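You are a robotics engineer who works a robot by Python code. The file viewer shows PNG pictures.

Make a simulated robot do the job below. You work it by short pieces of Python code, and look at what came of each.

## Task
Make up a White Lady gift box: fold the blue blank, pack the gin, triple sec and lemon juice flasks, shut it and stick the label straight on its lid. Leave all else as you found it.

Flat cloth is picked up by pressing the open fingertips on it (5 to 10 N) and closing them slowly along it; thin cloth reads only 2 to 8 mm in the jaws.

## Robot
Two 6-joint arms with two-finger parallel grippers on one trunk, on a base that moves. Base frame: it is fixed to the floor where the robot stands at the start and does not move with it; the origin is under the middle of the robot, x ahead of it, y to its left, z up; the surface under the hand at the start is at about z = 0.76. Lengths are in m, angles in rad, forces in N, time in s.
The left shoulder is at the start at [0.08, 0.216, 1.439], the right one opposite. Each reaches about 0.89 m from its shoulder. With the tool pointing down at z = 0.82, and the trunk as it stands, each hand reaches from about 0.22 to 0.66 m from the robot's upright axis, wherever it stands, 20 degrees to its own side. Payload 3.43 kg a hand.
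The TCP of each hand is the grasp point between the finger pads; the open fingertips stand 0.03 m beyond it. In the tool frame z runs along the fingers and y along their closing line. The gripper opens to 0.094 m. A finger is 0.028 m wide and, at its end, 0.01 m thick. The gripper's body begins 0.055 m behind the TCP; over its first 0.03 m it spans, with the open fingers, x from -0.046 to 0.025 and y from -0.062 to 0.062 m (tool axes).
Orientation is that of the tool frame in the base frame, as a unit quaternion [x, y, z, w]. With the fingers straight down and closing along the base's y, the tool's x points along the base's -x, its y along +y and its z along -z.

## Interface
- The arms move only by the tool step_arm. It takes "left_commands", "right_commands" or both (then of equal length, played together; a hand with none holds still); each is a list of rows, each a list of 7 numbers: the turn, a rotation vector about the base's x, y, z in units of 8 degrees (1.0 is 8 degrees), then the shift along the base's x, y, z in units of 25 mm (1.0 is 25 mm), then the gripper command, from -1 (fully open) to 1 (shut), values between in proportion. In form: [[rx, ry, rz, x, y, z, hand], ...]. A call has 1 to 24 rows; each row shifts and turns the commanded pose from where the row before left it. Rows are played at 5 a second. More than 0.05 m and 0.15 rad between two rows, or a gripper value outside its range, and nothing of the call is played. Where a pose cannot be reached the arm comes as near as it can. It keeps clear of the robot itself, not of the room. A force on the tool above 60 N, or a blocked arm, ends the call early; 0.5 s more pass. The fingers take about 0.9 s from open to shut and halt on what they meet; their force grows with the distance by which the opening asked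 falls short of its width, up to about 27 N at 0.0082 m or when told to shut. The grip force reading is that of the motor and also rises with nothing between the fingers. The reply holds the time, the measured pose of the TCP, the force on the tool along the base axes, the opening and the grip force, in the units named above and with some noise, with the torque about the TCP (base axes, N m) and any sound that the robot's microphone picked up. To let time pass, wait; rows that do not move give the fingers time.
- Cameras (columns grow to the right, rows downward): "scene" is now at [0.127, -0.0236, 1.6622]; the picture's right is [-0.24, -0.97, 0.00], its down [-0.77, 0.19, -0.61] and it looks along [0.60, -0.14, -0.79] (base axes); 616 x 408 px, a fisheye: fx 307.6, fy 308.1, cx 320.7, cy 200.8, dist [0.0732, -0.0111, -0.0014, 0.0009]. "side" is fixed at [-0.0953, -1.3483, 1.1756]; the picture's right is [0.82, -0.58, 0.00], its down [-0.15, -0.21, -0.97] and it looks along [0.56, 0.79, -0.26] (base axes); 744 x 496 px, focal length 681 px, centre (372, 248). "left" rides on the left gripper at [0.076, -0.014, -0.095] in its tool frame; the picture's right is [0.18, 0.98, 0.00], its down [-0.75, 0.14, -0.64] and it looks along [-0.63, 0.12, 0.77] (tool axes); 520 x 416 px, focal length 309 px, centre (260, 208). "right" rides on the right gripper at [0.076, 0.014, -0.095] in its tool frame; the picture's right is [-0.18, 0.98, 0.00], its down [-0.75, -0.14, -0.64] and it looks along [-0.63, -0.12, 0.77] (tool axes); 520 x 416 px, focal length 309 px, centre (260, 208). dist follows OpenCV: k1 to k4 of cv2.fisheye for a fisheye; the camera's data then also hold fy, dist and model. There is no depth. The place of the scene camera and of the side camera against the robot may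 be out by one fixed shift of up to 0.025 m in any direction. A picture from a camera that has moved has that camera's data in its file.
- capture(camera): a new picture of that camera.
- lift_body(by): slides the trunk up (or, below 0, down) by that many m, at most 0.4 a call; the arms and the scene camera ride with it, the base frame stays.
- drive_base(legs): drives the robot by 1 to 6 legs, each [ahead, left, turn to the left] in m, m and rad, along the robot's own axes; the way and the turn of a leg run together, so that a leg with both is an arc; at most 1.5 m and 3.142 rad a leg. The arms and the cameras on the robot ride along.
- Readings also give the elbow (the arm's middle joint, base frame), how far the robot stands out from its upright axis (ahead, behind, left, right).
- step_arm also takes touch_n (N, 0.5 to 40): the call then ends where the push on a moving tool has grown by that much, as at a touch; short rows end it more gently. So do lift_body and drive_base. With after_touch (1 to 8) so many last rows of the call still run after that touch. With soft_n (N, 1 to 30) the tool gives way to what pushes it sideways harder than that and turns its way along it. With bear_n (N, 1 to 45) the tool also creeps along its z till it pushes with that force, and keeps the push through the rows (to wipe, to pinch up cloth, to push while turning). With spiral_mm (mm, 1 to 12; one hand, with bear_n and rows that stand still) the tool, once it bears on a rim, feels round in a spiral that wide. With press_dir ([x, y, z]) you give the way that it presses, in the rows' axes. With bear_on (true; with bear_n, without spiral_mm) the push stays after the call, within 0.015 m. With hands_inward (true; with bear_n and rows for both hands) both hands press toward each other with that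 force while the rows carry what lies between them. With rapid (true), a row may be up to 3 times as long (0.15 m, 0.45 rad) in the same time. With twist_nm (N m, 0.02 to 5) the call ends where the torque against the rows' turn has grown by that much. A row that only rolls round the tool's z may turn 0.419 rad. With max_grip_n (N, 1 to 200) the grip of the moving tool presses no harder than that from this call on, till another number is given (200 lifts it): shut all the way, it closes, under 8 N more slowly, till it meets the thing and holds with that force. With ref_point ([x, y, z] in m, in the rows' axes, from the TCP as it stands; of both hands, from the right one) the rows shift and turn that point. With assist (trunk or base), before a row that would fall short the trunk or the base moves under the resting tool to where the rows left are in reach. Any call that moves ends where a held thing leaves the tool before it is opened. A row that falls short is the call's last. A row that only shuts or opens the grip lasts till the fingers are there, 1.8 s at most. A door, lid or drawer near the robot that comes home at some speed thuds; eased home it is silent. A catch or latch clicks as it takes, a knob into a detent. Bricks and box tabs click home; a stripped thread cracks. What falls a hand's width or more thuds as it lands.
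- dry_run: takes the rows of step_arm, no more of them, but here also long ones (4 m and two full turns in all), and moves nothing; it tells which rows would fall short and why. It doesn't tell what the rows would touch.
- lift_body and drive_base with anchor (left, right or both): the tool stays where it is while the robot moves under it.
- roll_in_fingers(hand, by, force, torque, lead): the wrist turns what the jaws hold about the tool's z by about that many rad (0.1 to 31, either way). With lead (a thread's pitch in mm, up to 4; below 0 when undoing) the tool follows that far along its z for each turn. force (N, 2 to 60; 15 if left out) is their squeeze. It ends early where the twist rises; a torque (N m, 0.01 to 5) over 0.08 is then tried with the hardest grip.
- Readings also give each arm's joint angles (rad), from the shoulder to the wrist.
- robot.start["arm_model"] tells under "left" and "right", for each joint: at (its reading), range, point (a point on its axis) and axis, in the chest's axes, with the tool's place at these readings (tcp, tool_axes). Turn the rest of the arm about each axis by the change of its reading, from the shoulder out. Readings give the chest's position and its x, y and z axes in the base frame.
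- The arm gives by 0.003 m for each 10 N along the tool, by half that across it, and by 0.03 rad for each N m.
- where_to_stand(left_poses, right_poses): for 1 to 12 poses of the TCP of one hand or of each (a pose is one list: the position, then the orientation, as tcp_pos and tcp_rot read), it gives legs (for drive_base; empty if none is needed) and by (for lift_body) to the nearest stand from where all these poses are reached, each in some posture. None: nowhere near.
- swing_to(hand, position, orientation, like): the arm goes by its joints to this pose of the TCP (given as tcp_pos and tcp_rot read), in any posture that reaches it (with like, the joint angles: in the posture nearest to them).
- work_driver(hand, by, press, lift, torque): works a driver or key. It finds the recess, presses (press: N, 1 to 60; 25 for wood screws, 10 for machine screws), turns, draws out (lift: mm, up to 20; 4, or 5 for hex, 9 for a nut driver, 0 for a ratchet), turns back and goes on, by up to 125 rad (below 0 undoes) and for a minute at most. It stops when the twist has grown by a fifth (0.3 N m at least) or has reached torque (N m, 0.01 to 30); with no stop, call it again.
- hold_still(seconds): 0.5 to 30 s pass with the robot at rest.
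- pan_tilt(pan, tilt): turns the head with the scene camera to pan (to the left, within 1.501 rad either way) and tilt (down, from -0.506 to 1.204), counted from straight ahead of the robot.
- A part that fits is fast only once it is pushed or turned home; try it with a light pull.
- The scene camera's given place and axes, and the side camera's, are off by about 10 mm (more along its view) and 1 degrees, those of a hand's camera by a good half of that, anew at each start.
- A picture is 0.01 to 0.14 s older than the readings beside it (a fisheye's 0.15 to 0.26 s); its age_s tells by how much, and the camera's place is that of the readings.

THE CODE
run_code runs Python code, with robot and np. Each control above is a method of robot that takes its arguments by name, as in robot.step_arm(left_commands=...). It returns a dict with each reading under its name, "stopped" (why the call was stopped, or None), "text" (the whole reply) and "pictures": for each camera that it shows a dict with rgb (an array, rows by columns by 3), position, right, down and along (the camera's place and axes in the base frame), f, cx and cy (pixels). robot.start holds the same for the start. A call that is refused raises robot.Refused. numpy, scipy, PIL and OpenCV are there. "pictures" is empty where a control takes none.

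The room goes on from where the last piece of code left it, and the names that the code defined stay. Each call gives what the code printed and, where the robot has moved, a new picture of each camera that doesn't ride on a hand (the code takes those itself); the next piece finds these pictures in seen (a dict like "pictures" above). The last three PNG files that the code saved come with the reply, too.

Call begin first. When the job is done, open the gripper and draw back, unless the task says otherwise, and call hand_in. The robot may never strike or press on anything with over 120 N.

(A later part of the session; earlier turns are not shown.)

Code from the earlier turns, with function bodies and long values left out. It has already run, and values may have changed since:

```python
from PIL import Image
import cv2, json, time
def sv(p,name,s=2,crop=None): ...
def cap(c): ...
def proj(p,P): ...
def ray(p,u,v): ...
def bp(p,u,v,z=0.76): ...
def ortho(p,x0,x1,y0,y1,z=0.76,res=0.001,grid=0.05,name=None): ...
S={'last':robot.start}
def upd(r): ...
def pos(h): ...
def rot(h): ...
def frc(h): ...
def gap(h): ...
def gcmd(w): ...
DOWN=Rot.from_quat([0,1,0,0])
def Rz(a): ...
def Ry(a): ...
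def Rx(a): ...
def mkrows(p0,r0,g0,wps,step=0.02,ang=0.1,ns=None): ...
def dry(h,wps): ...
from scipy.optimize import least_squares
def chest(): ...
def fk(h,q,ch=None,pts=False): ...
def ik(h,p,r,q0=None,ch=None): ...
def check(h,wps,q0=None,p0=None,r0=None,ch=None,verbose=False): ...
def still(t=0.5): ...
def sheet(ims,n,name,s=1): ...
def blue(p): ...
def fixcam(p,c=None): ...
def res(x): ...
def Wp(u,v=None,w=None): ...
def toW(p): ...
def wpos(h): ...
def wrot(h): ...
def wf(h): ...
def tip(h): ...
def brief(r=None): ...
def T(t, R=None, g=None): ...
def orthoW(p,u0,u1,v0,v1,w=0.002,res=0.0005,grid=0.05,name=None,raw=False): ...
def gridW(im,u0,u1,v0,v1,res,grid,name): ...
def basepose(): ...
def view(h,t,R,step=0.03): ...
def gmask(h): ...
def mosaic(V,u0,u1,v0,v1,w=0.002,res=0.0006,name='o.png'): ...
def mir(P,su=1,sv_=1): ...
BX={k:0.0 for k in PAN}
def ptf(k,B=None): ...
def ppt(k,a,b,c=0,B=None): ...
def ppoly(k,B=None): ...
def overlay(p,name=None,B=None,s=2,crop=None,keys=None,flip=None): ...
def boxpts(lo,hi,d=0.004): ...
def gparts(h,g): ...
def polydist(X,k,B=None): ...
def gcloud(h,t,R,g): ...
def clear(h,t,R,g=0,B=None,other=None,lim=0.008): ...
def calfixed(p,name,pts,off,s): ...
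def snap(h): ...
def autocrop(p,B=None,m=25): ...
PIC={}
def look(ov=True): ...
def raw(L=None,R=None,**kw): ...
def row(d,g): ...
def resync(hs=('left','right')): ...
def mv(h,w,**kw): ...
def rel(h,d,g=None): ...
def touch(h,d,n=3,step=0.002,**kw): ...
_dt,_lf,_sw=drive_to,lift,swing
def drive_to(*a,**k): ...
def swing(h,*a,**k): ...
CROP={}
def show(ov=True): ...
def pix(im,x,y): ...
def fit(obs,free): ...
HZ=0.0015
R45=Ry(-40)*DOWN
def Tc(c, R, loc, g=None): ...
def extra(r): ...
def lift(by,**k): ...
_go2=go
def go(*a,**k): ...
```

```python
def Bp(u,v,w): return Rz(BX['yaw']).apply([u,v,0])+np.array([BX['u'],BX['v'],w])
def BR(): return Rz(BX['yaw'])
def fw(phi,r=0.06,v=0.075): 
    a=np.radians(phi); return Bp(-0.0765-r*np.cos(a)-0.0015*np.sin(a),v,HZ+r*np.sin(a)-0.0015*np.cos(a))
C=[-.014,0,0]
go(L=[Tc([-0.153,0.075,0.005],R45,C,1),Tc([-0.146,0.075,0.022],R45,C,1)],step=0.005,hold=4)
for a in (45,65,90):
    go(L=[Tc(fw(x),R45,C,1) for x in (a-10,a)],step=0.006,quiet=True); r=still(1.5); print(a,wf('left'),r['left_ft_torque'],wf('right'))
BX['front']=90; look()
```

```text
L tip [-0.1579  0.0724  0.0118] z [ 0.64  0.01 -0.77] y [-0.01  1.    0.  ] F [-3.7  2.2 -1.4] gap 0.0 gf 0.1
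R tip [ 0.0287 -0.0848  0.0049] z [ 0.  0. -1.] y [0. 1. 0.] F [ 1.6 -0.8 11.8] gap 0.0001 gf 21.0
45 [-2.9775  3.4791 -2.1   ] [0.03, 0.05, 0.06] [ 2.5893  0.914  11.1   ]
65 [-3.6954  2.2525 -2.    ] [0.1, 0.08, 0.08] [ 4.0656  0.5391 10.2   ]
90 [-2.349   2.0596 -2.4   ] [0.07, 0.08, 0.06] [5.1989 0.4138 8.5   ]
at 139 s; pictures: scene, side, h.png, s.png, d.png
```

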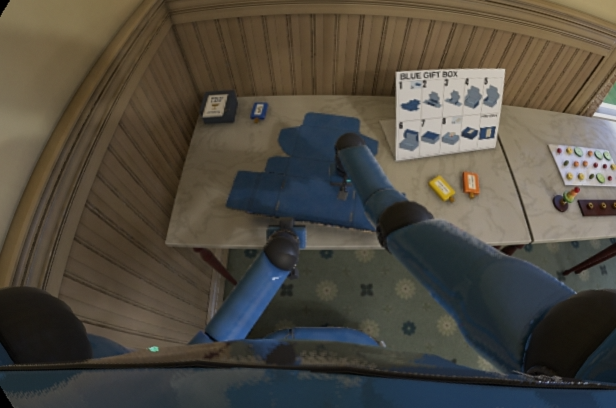

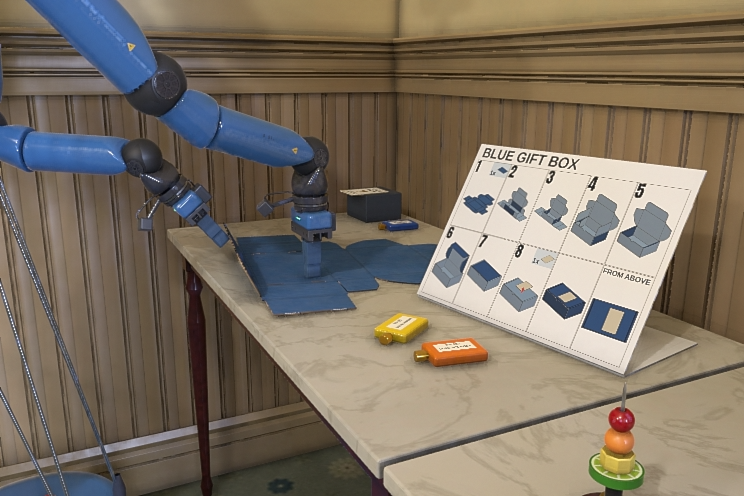

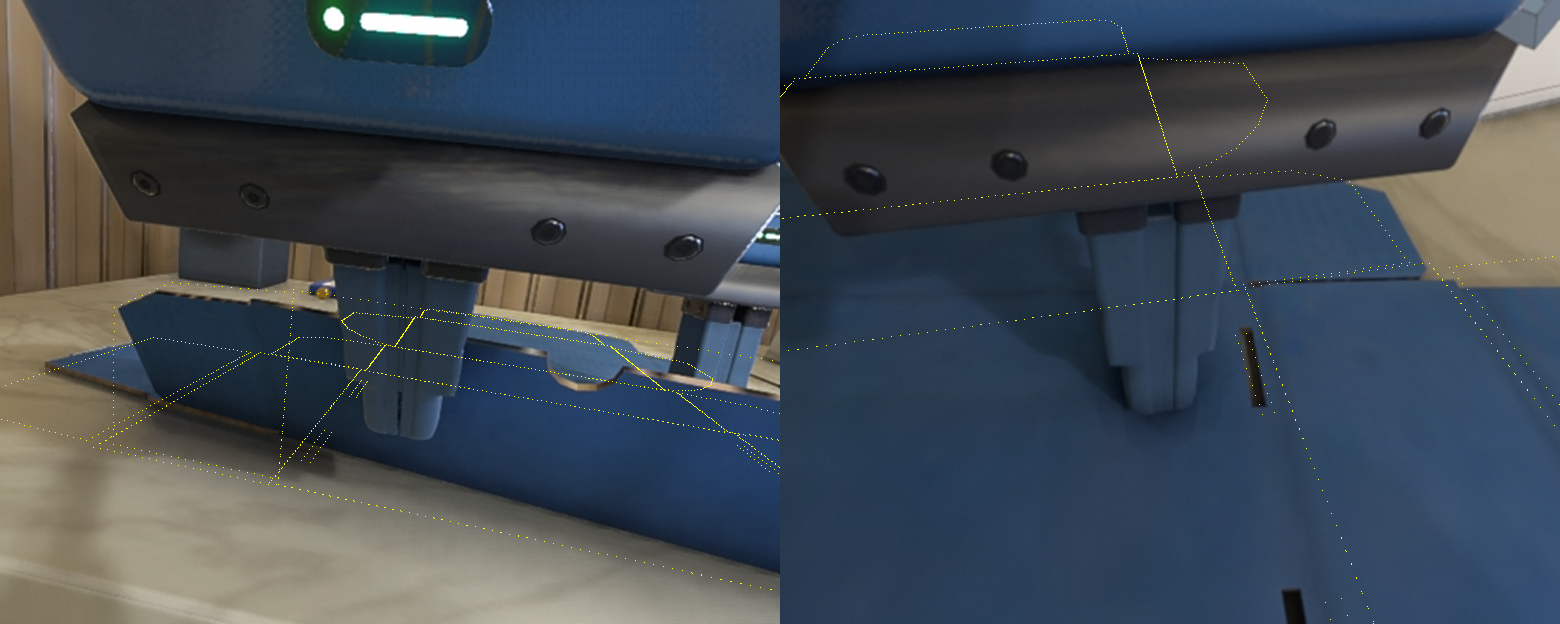

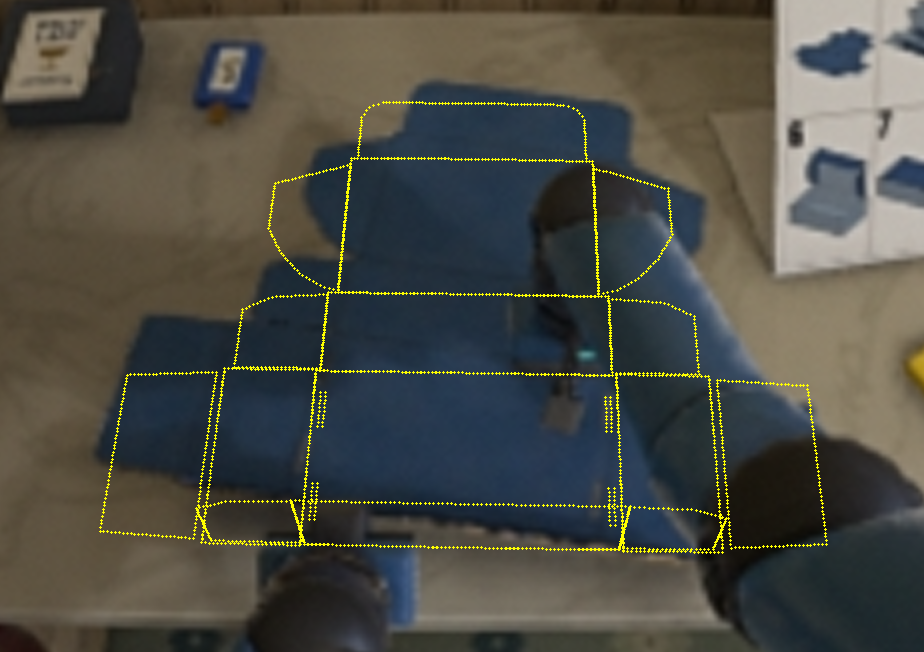

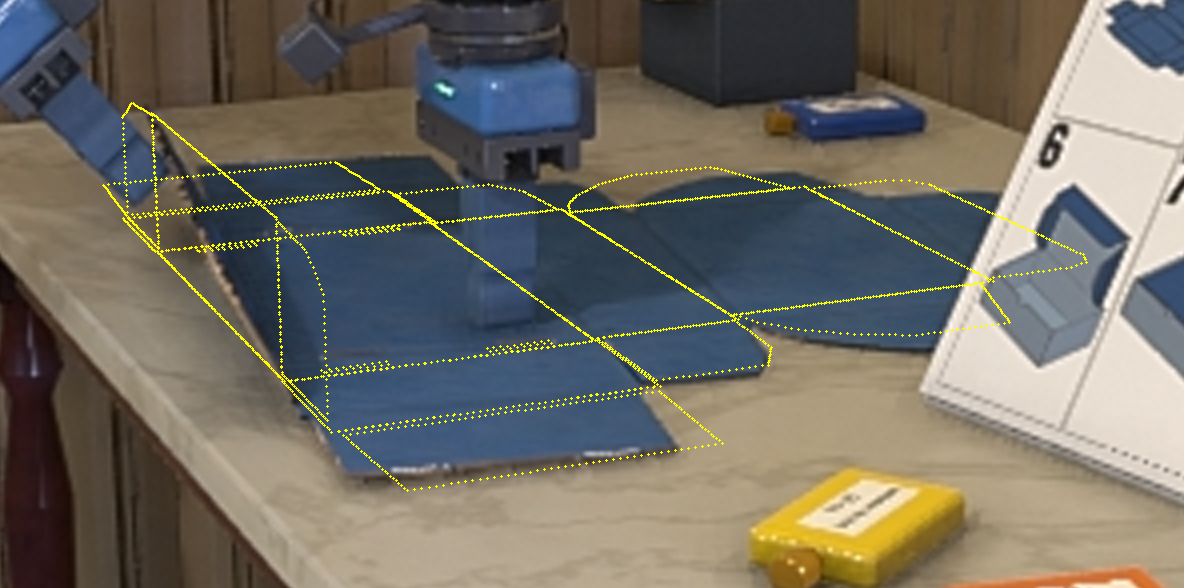

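```python
go(L=[rel('left',[-0.05,0,-0.005]),rel('left',[-0.08,0,0.02])],step=0.008,hold=3)
BX.update(front=30,yaw=-8,u=0.0,v=0.0); look(False)
```

```text
L tip [-0.1791  0.0723  0.0719] z [ 0.64  0.   -0.77] y [-0.  1. -0.] F [-0.1 -0.1  0. ] gap 0.0 gf 0.0
R tip [ 0.0291 -0.0843  0.0032] z [ 0.01  0.   -1.  ] y [-0.  1.  0.] F [ 3.  -0.4  7.8] gap 0.0001 gf 21.5
at 142 s; pictures: scene, side, h.png, s.png, d.png
```

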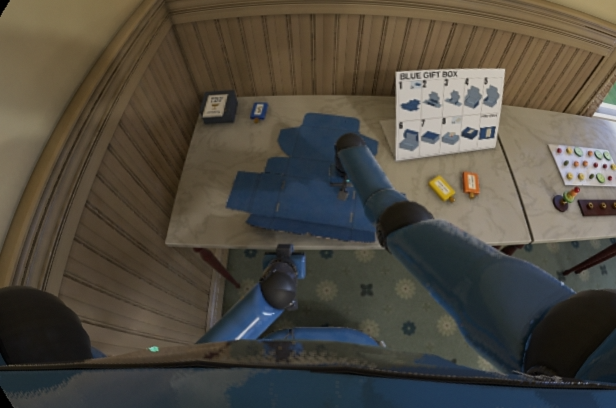

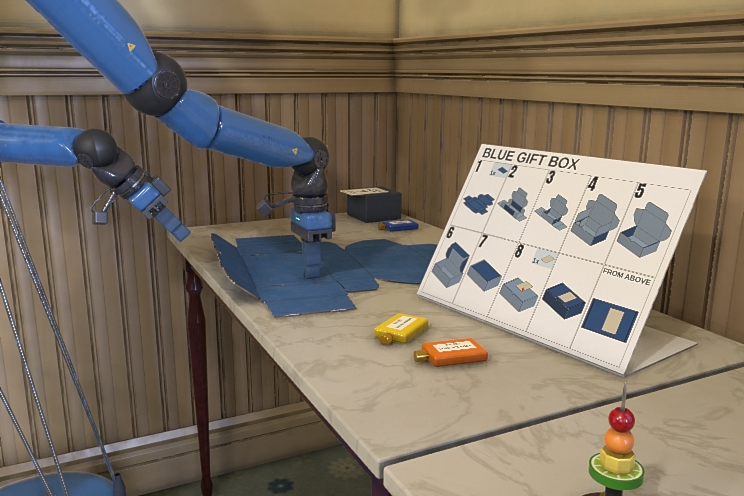

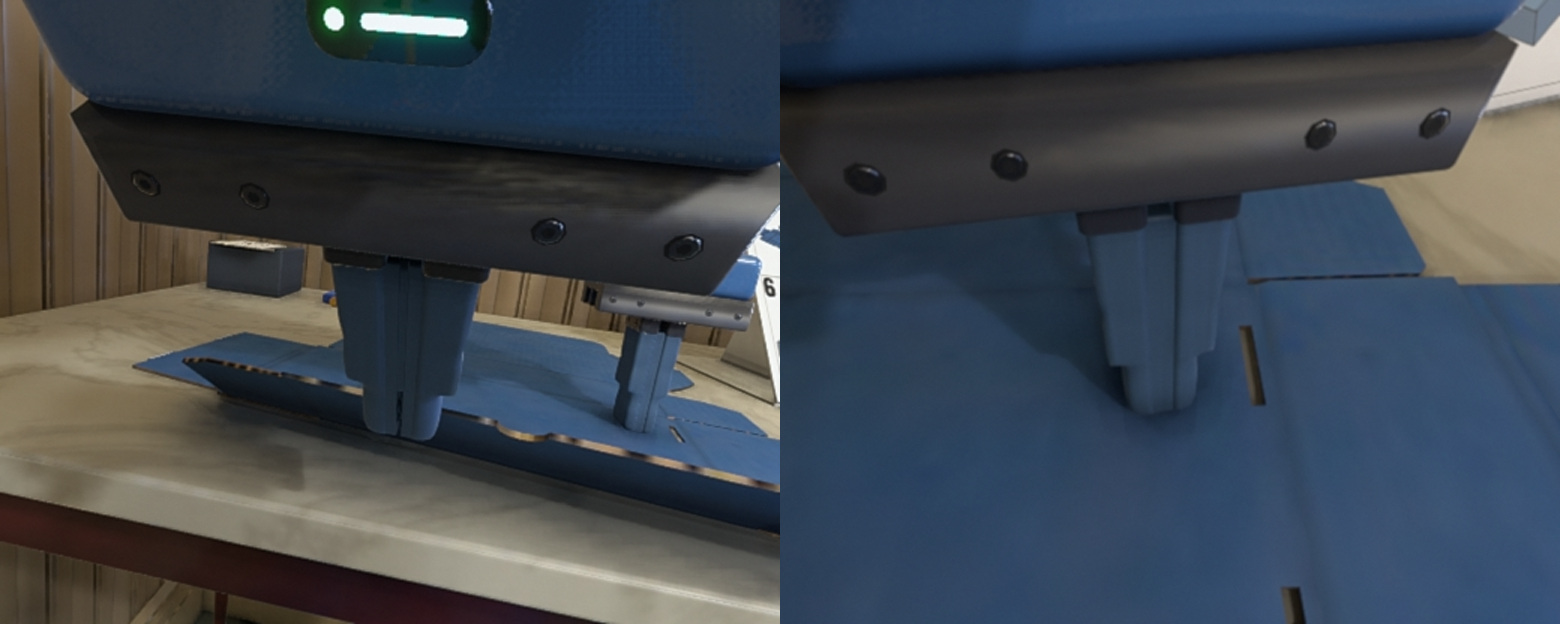

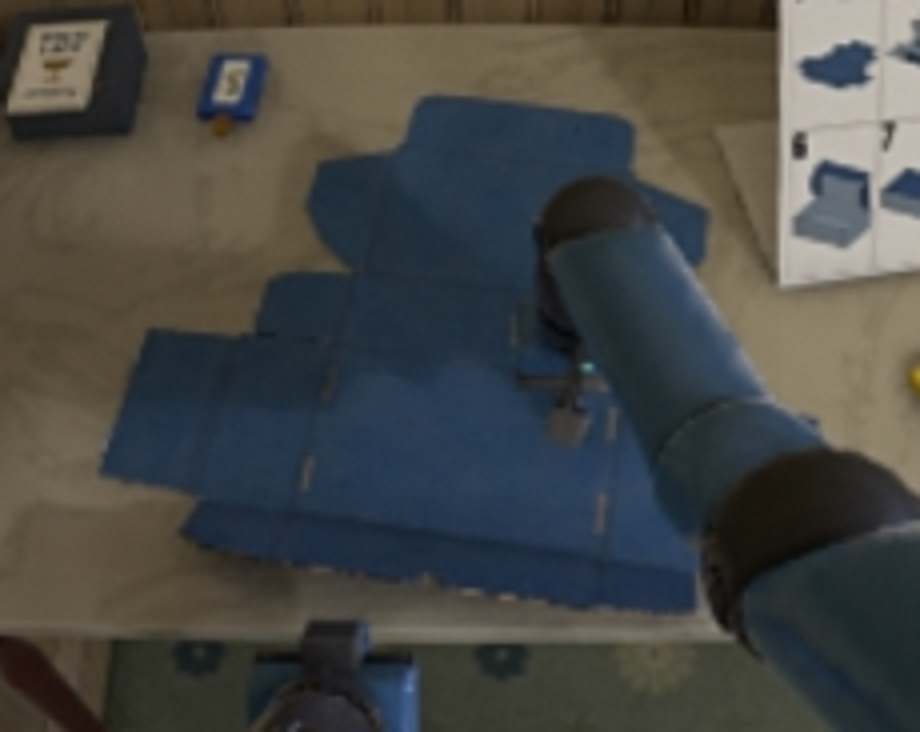

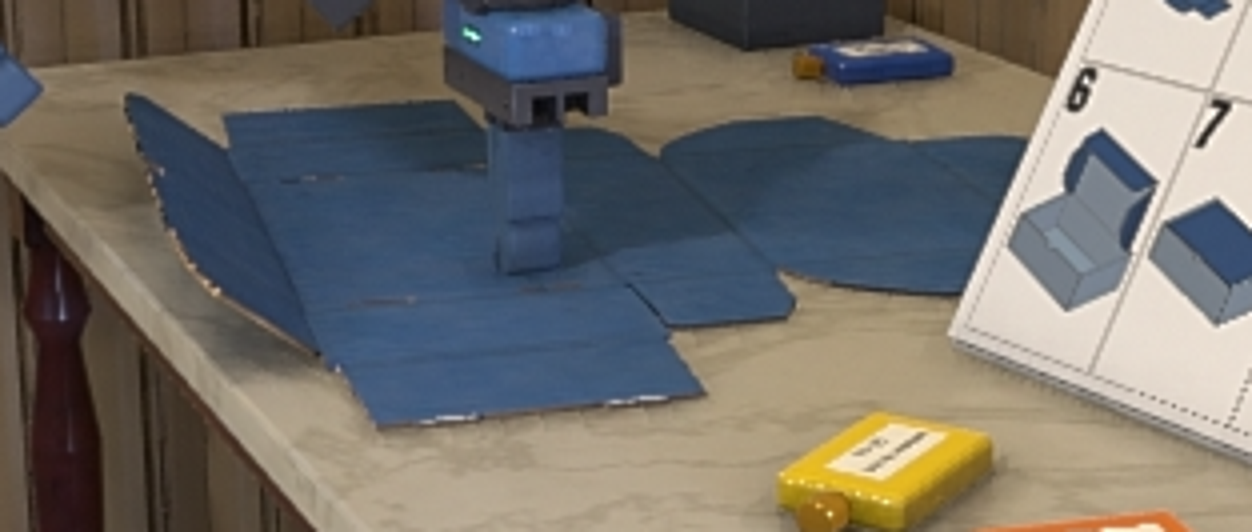

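```python
fit([('base',.025,-.1145,'h',1258,404),('base',.056,-.1145,'h',1245,326),('base',-.025,-.1145,'h',1290,589),('inL',-.0705,.28,'h',134,366),('inL',-.0705,.28,'d',224,116),('inR',-.0705,-.28,'d',379,426),('inR',.0705,-.28,'d',705,394),('inL',.0705,.28,'s',148,328),('inL',-.0705,.28,'s',100,472),('efL',-.136,.19,'h',184,361),('efL',-.136,.19,'s',180,533),('front',-.153,0,'h',523,431)],['u','v','yaw','front','efL'])
show()
```

```text
{'u': np.float64(0.0061), 'v': np.float64(0.0015), 'yaw': np.float64(-8.9969), 'front': np.float64(35.7196), 'efL': np.float64(-0.448)} res mm [0.2 0.3 0.6 3.  0.5 1.1 0.6 1.7 1.5 2.1 1.3 1.1]
at 142 s; pictures: h.png, s.png, d.png
```

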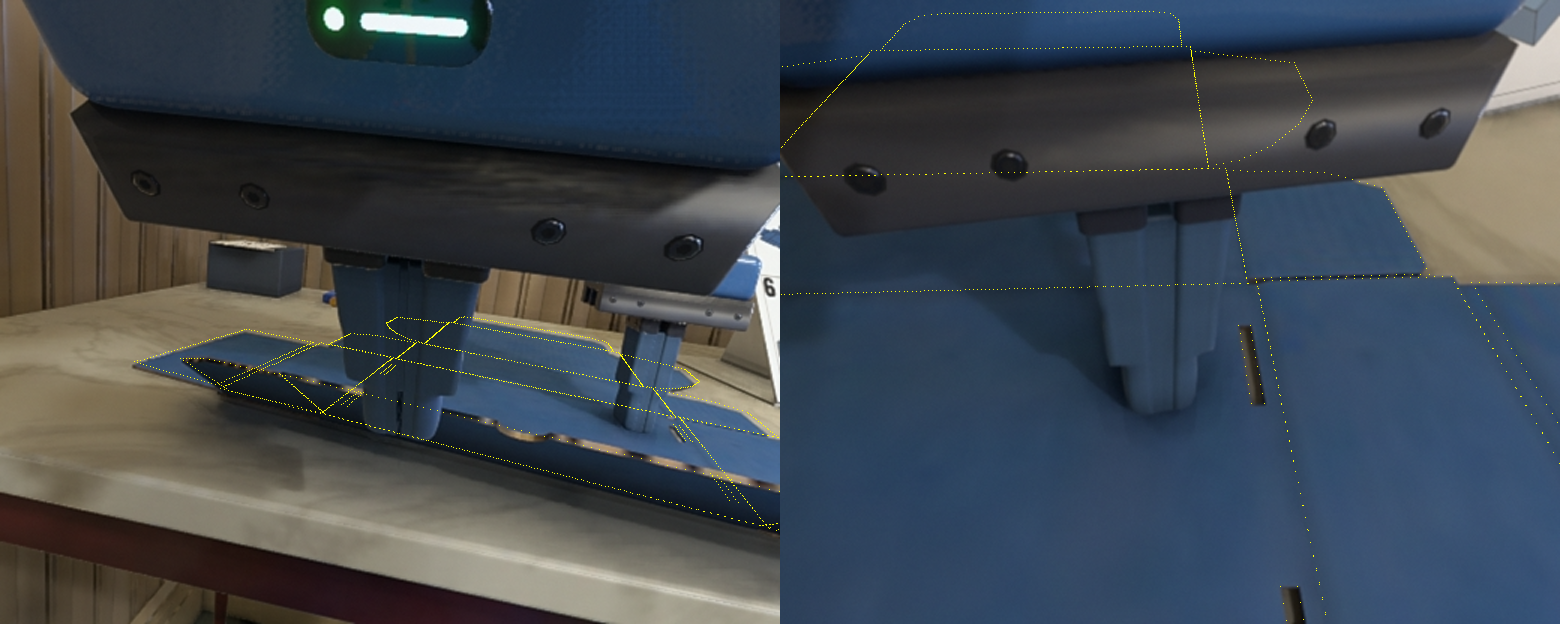

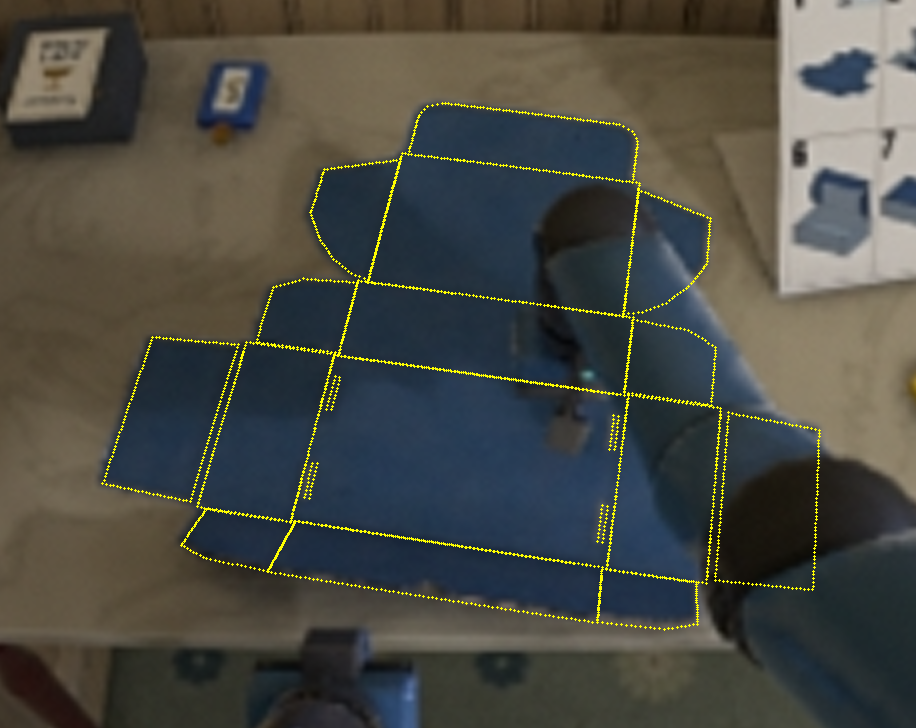

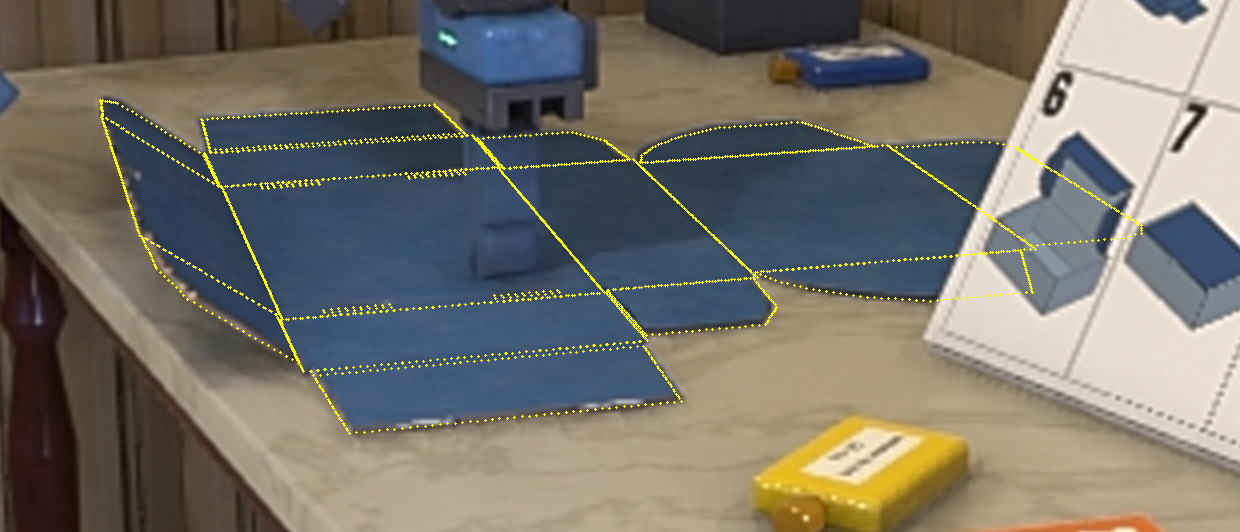

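```python
def hold(h,u,v,g=-1,f=20,R=None,hi=0.03):
    R=BR()*DOWN if R is None else BR()*R
    mv(h,T(Bp(u,v,hi),R,g),quiet=True,step=0.015,hold=2)
    mv(h,T(Bp(u,v,0.007),R,g),quiet=True,step=0.008)
    mv(h,T(Bp(u,v,0.003-f*0.00036),R,g),step=0.003,hold=3,quiet=True); print('hold',h,tip(h),wf(h).round(1))
def up(h,d=0.03,g=None,**k): return mv(h,rel(h,[0,0,d],g),quiet=True,step=0.01,**k)
up('right')
hold('right',-0.005,-0.052)
Rf=BR()*Ry(-35)*DOWN
BX['front']=110; print(clear('left',fw(110,0.062,0.085)-Rf.apply(C),Rf,other=True)); BX['front']=36
go(L=[Tc(fw(25,0.10,0.085),Rf,C,1),Tc(fw(27,0.064,0.085),Rf,C,1)],step=0.01,quiet=True)
for a0,a in ((40,70),(80,110)):
    go(L=[Tc(fw(x,0.063,0.085),Rf,C,1) for x in range(a0,a+1,10)],step=0.006,quiet=True); r=still(1.0); print(a,wf('left'),r['left_ft_torque'],wf('right'))
BX['front']=110; look()
```

```text
hold right [-0.0062 -0.0491  0.0029] [-4.9 -3.  20. ]
['f+-front 1', 'f--front 1']
70 [-3.3788  0.8851 -1.3   ] [0.03, 0.08, -0.02] [-2.5271 -1.3091 18.2   ]
110 [-3.8782  0.1991 -0.6   ] [0.04, 0.07, -0.04] [-1.3783 -1.5331 16.9   ]
at 156 s; pictures: scene, side, h.png, s.png, d.png
```

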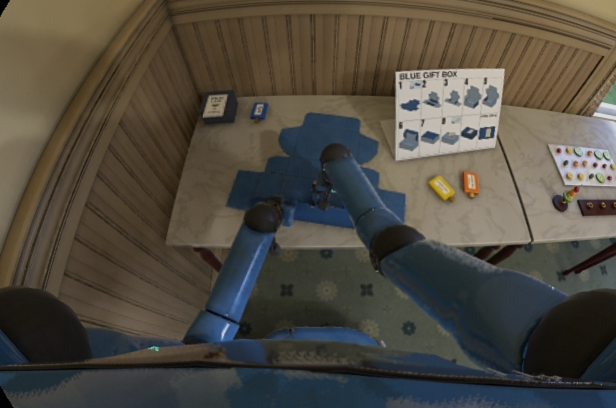

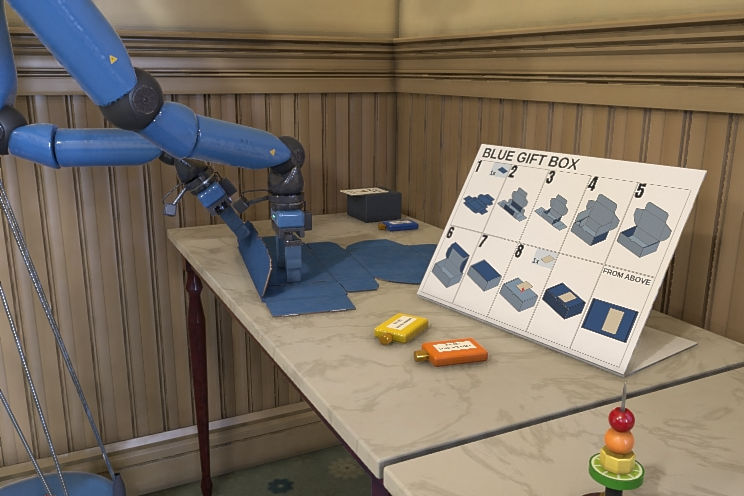

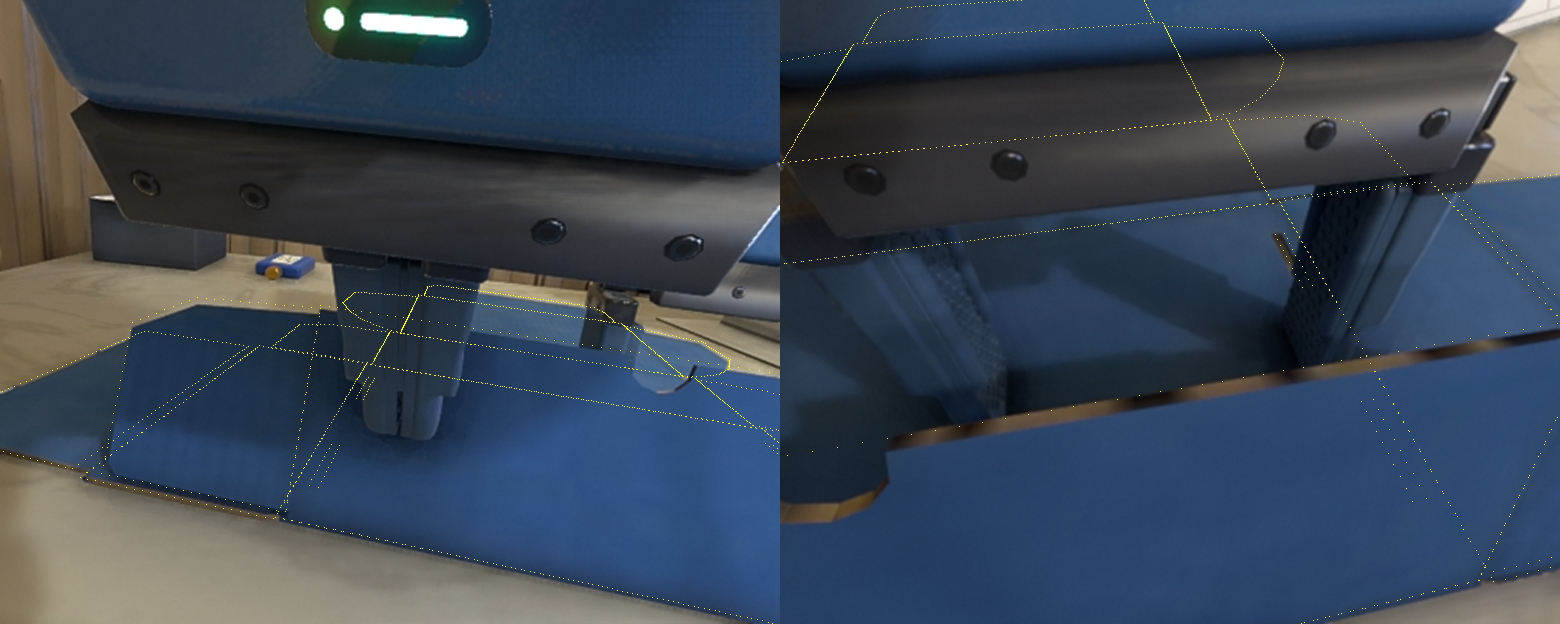

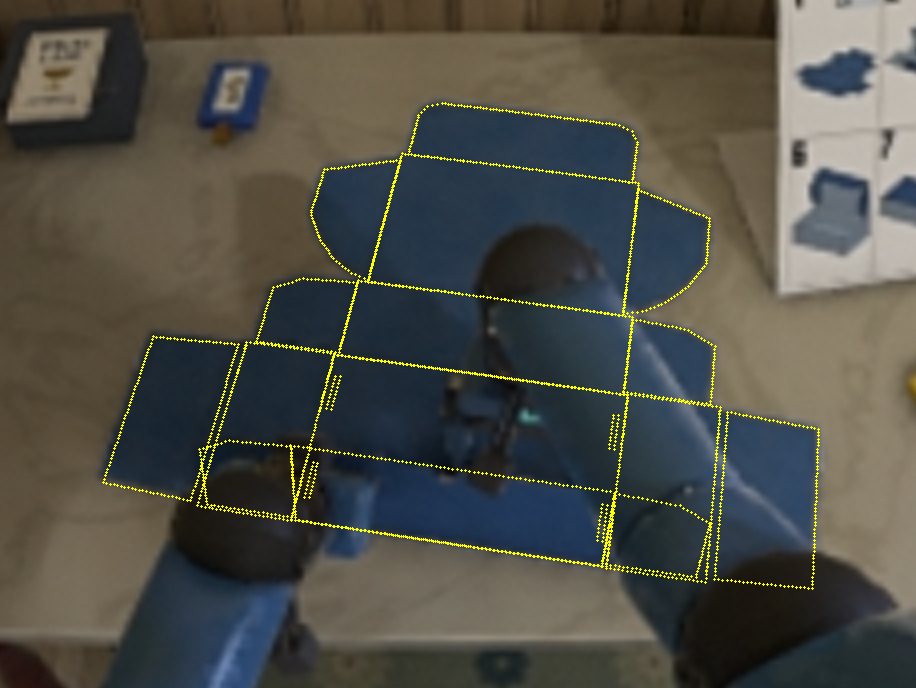

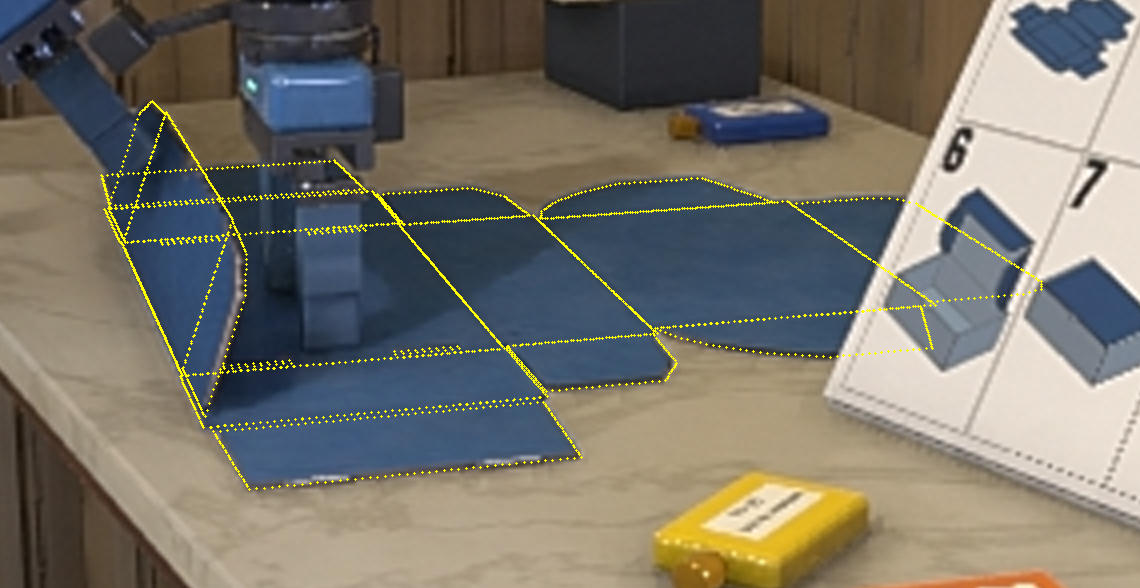

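```python
go(L=[Tc(fw(x,0.063,0.085),Rf,C,1) for x in (100,90,80,70)]+[Tc(fw(55,0.09,0.085),Rf,C,1)],step=0.008,quiet=True); still(3)
BX['front']=82; look()
```

```text
at 162 s; pictures: scene, side, h.png, s.png, d.png
```

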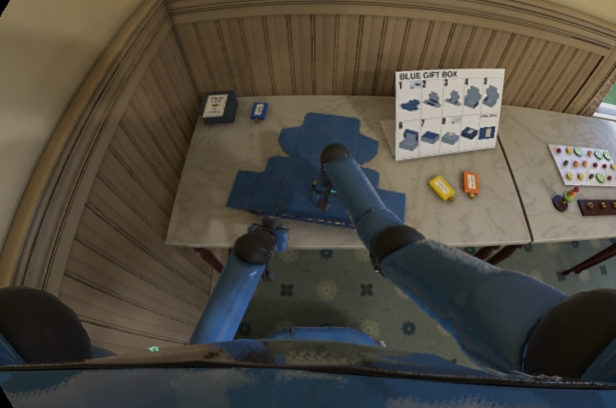

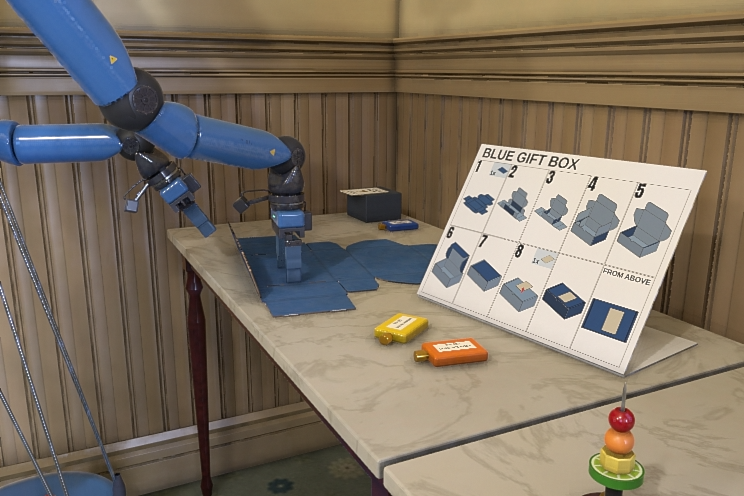

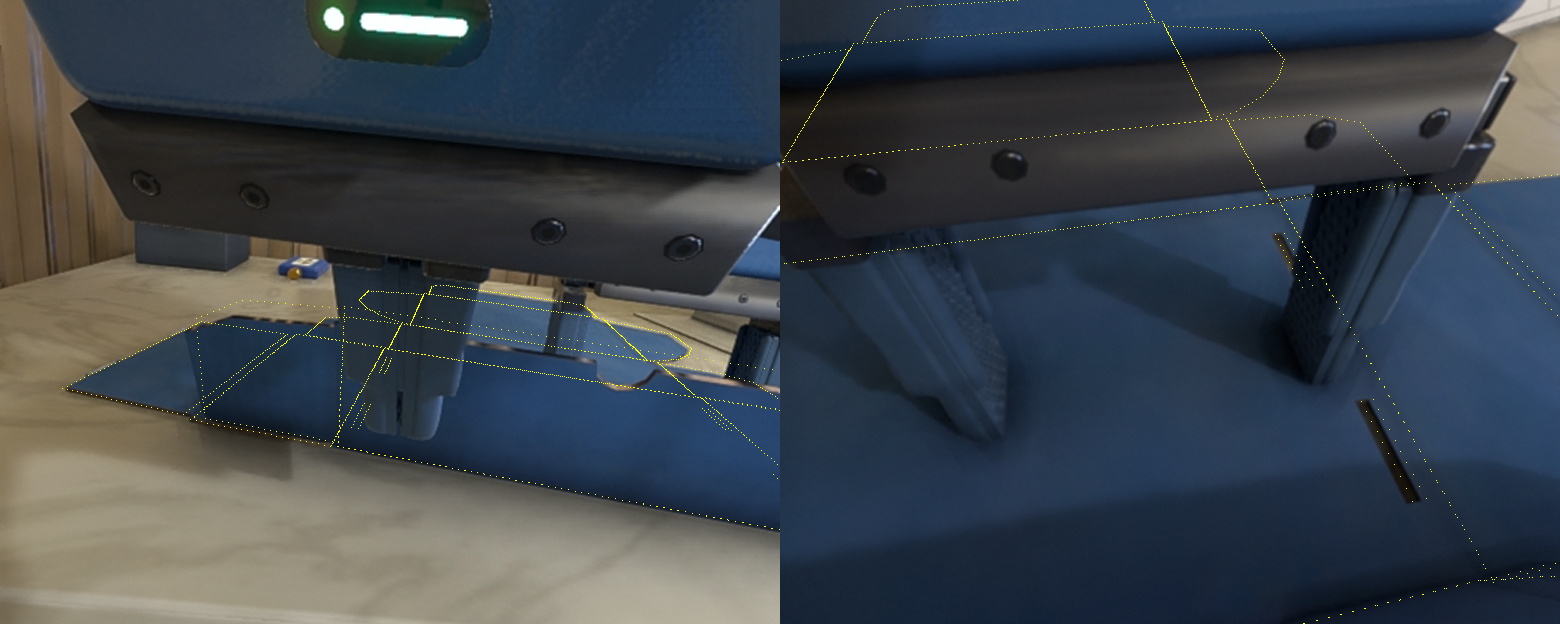

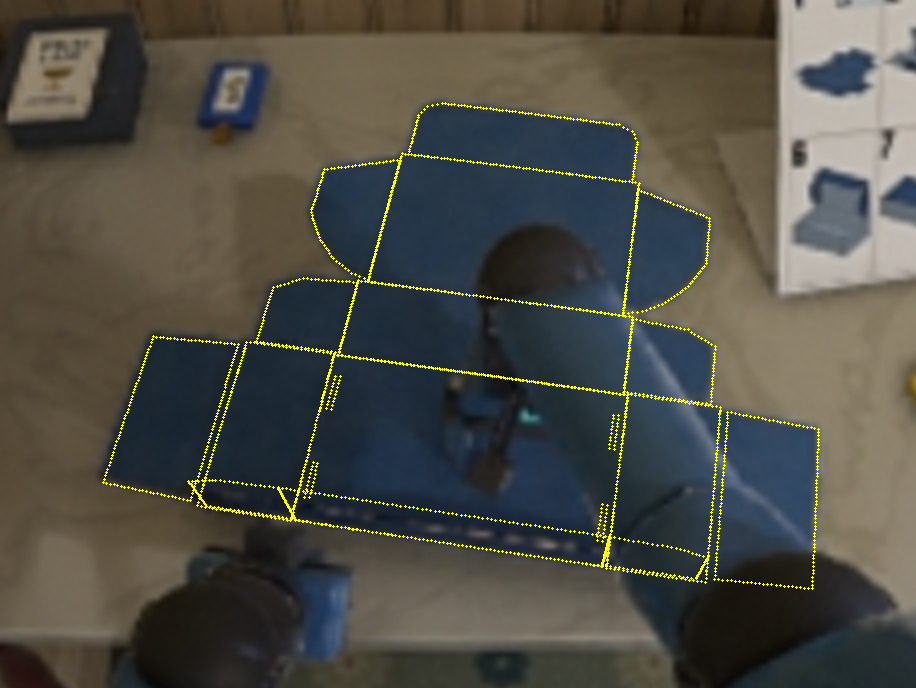

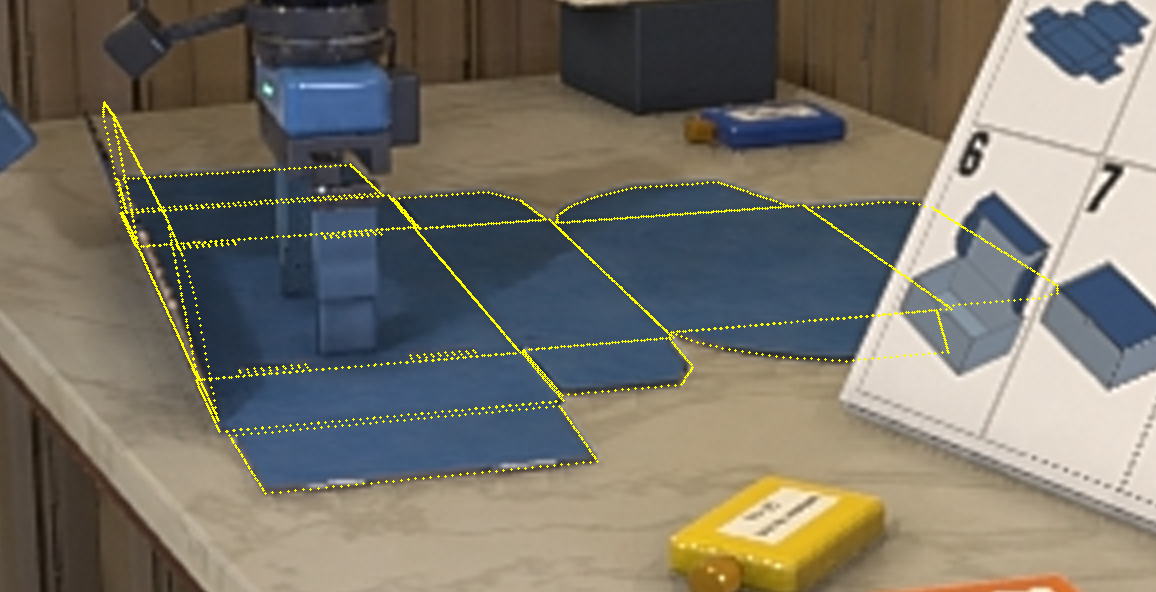

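```python
fit([('efL',-.149,.166,'h',231,318),('efL',-.136,.19,'h',187,337),('front',-.153,0,'h',629,367),('efL',-.149,.166,'d',88,116)],['front'])
BX['front']=128; print(clear('left',fw(128,0.064,0.085)-Rf.apply(C),Rf,other=True), clear('right',tip('right'),wrot('right'),0.094))
go(L=[Tc(fw(x,0.064,0.085),Rf,C,1) for x in (65,75,85,95,105,113,120,128)],step=0.006,quiet=True); r=still(1.0); print(wf('left'),r['left_ft_torque'],wf('right'))
p=snap('side'); overlay(p,'d2.png',s=4,crop=(200,190,400,330))
go(L=[Tc(fw(x,0.064,0.085),Rf,C,1) for x in (115,100,90,80,70)]+[Tc(fw(55,0.09,0.085),Rf,C,1)],step=0.008,quiet=True); still(3)
BX['front']=88; look(); overlay(p,'s.png',dict(BX,front=128),s=4,crop=(200,190,400,330));
```

```text
{'front': np.float64(71.3046)} res mm [2.  3.5 3.1 2.2]
['f+-front 2', 'f--front 2'] ['f+-base 2', 'f+-table 3', 'f--base 2', 'f--table 3']
[-3.1922 -0.3003  3.1   ] [-0.04, -0.02, -0.06] [-1.6536 -1.0703 17.6   ]
at 174 s; pictures: scene, side, h.png, d.png, s.png
```

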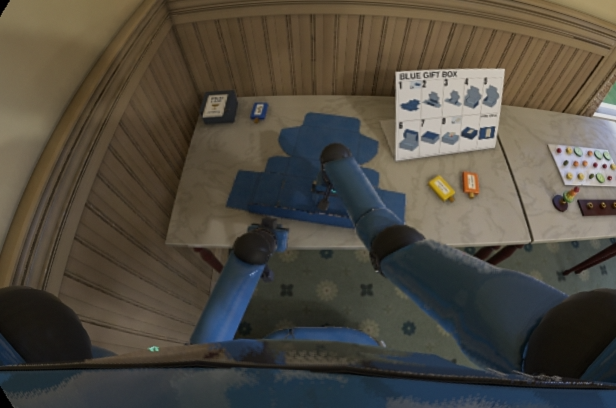

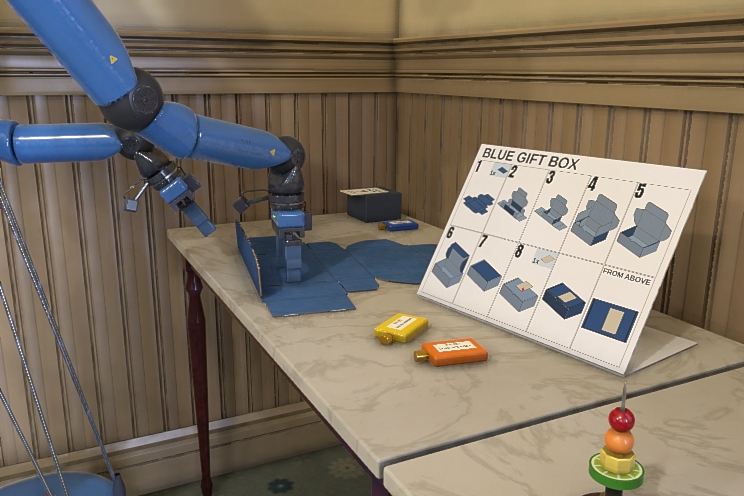

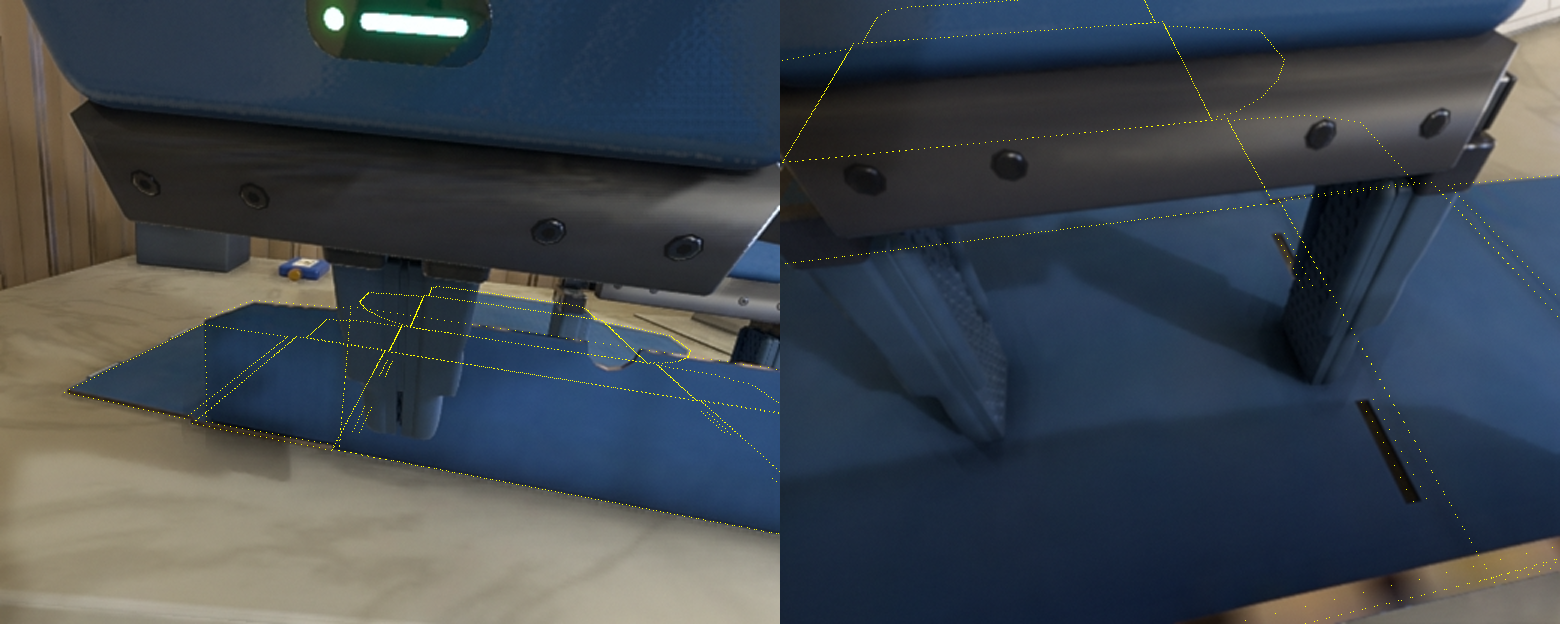

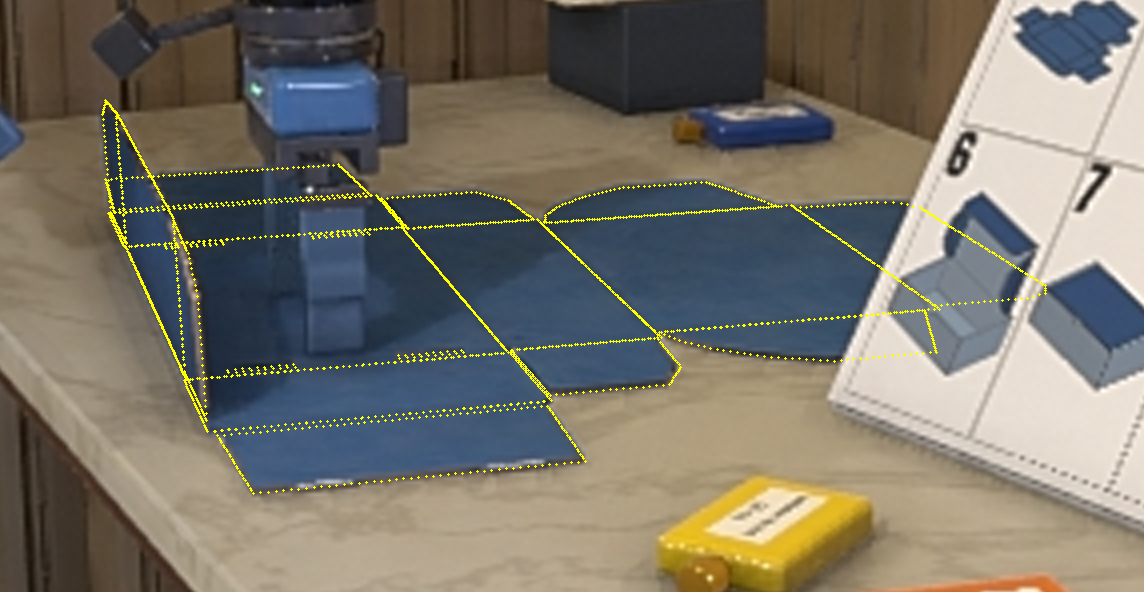

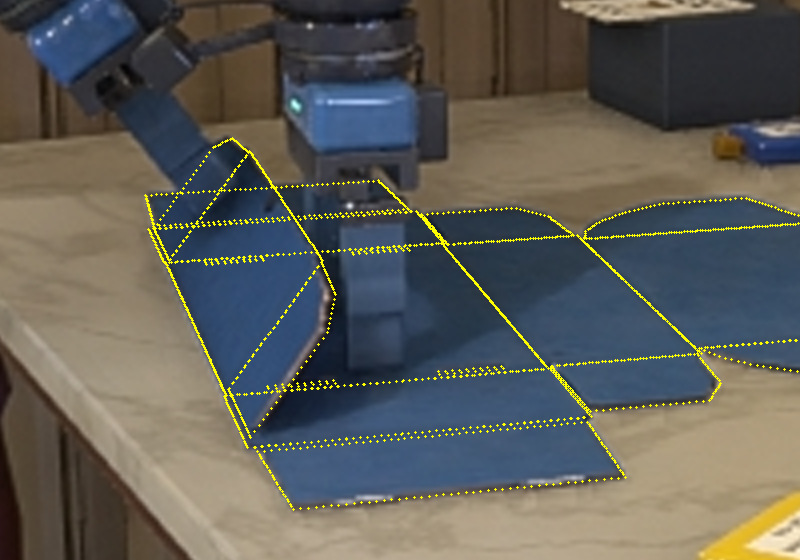

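```python
p=PIC['scene']
for nm,(x,y) in dict(FL=(166,243),BL=(199,97),FR=(529,243),wallbase=(221,300)).items(): print(nm,toW(bp(p,x,y,0.76 if nm!='wallbase' else 0.0)))
go(L=T([-0.14,0.26,0.12],Ry(-15)*DOWN,1),quiet=True)
up('right',0.016)
go(R=T(Bp(-0.05,0.0,0.012),BR()*DOWN,-1),step=0.01,quiet=True)
go(R=[T(Bp(-0.062,0.0,0.012),BR()*DOWN,-1),T([-0.10,0.01,0.012],DOWN,-1),T([-0.122,0.01,0.012],DOWN,-1)],step=0.004,ang=0.02,hold=2)
BX.update(u=-0.06,yaw=0,v=0); look()
```

```text
FL [-0.1459  0.4761  0.    ]
BL [0.5049 0.5083 0.    ]
FR [-0.1487 -0.7047  0.    ]
wallbase [-0.1825  0.5214 -0.76  ]
L tip [-0.1378  0.2598  0.1183] z [ 0.26 -0.   -0.97] y [ 0.  1. -0.] F [-0.9  0.3 -0.4] gap 0.0 gf 0.0
R tip [-0.1214  0.009   0.011 ] z [ 0.  0. -1.] y [-0.  1.  0.] F [-0.1  0.7  0.8] gap 0.0938 gf 0.1
at 183 s; pictures: scene, side, h.png, s.png, d.png
```

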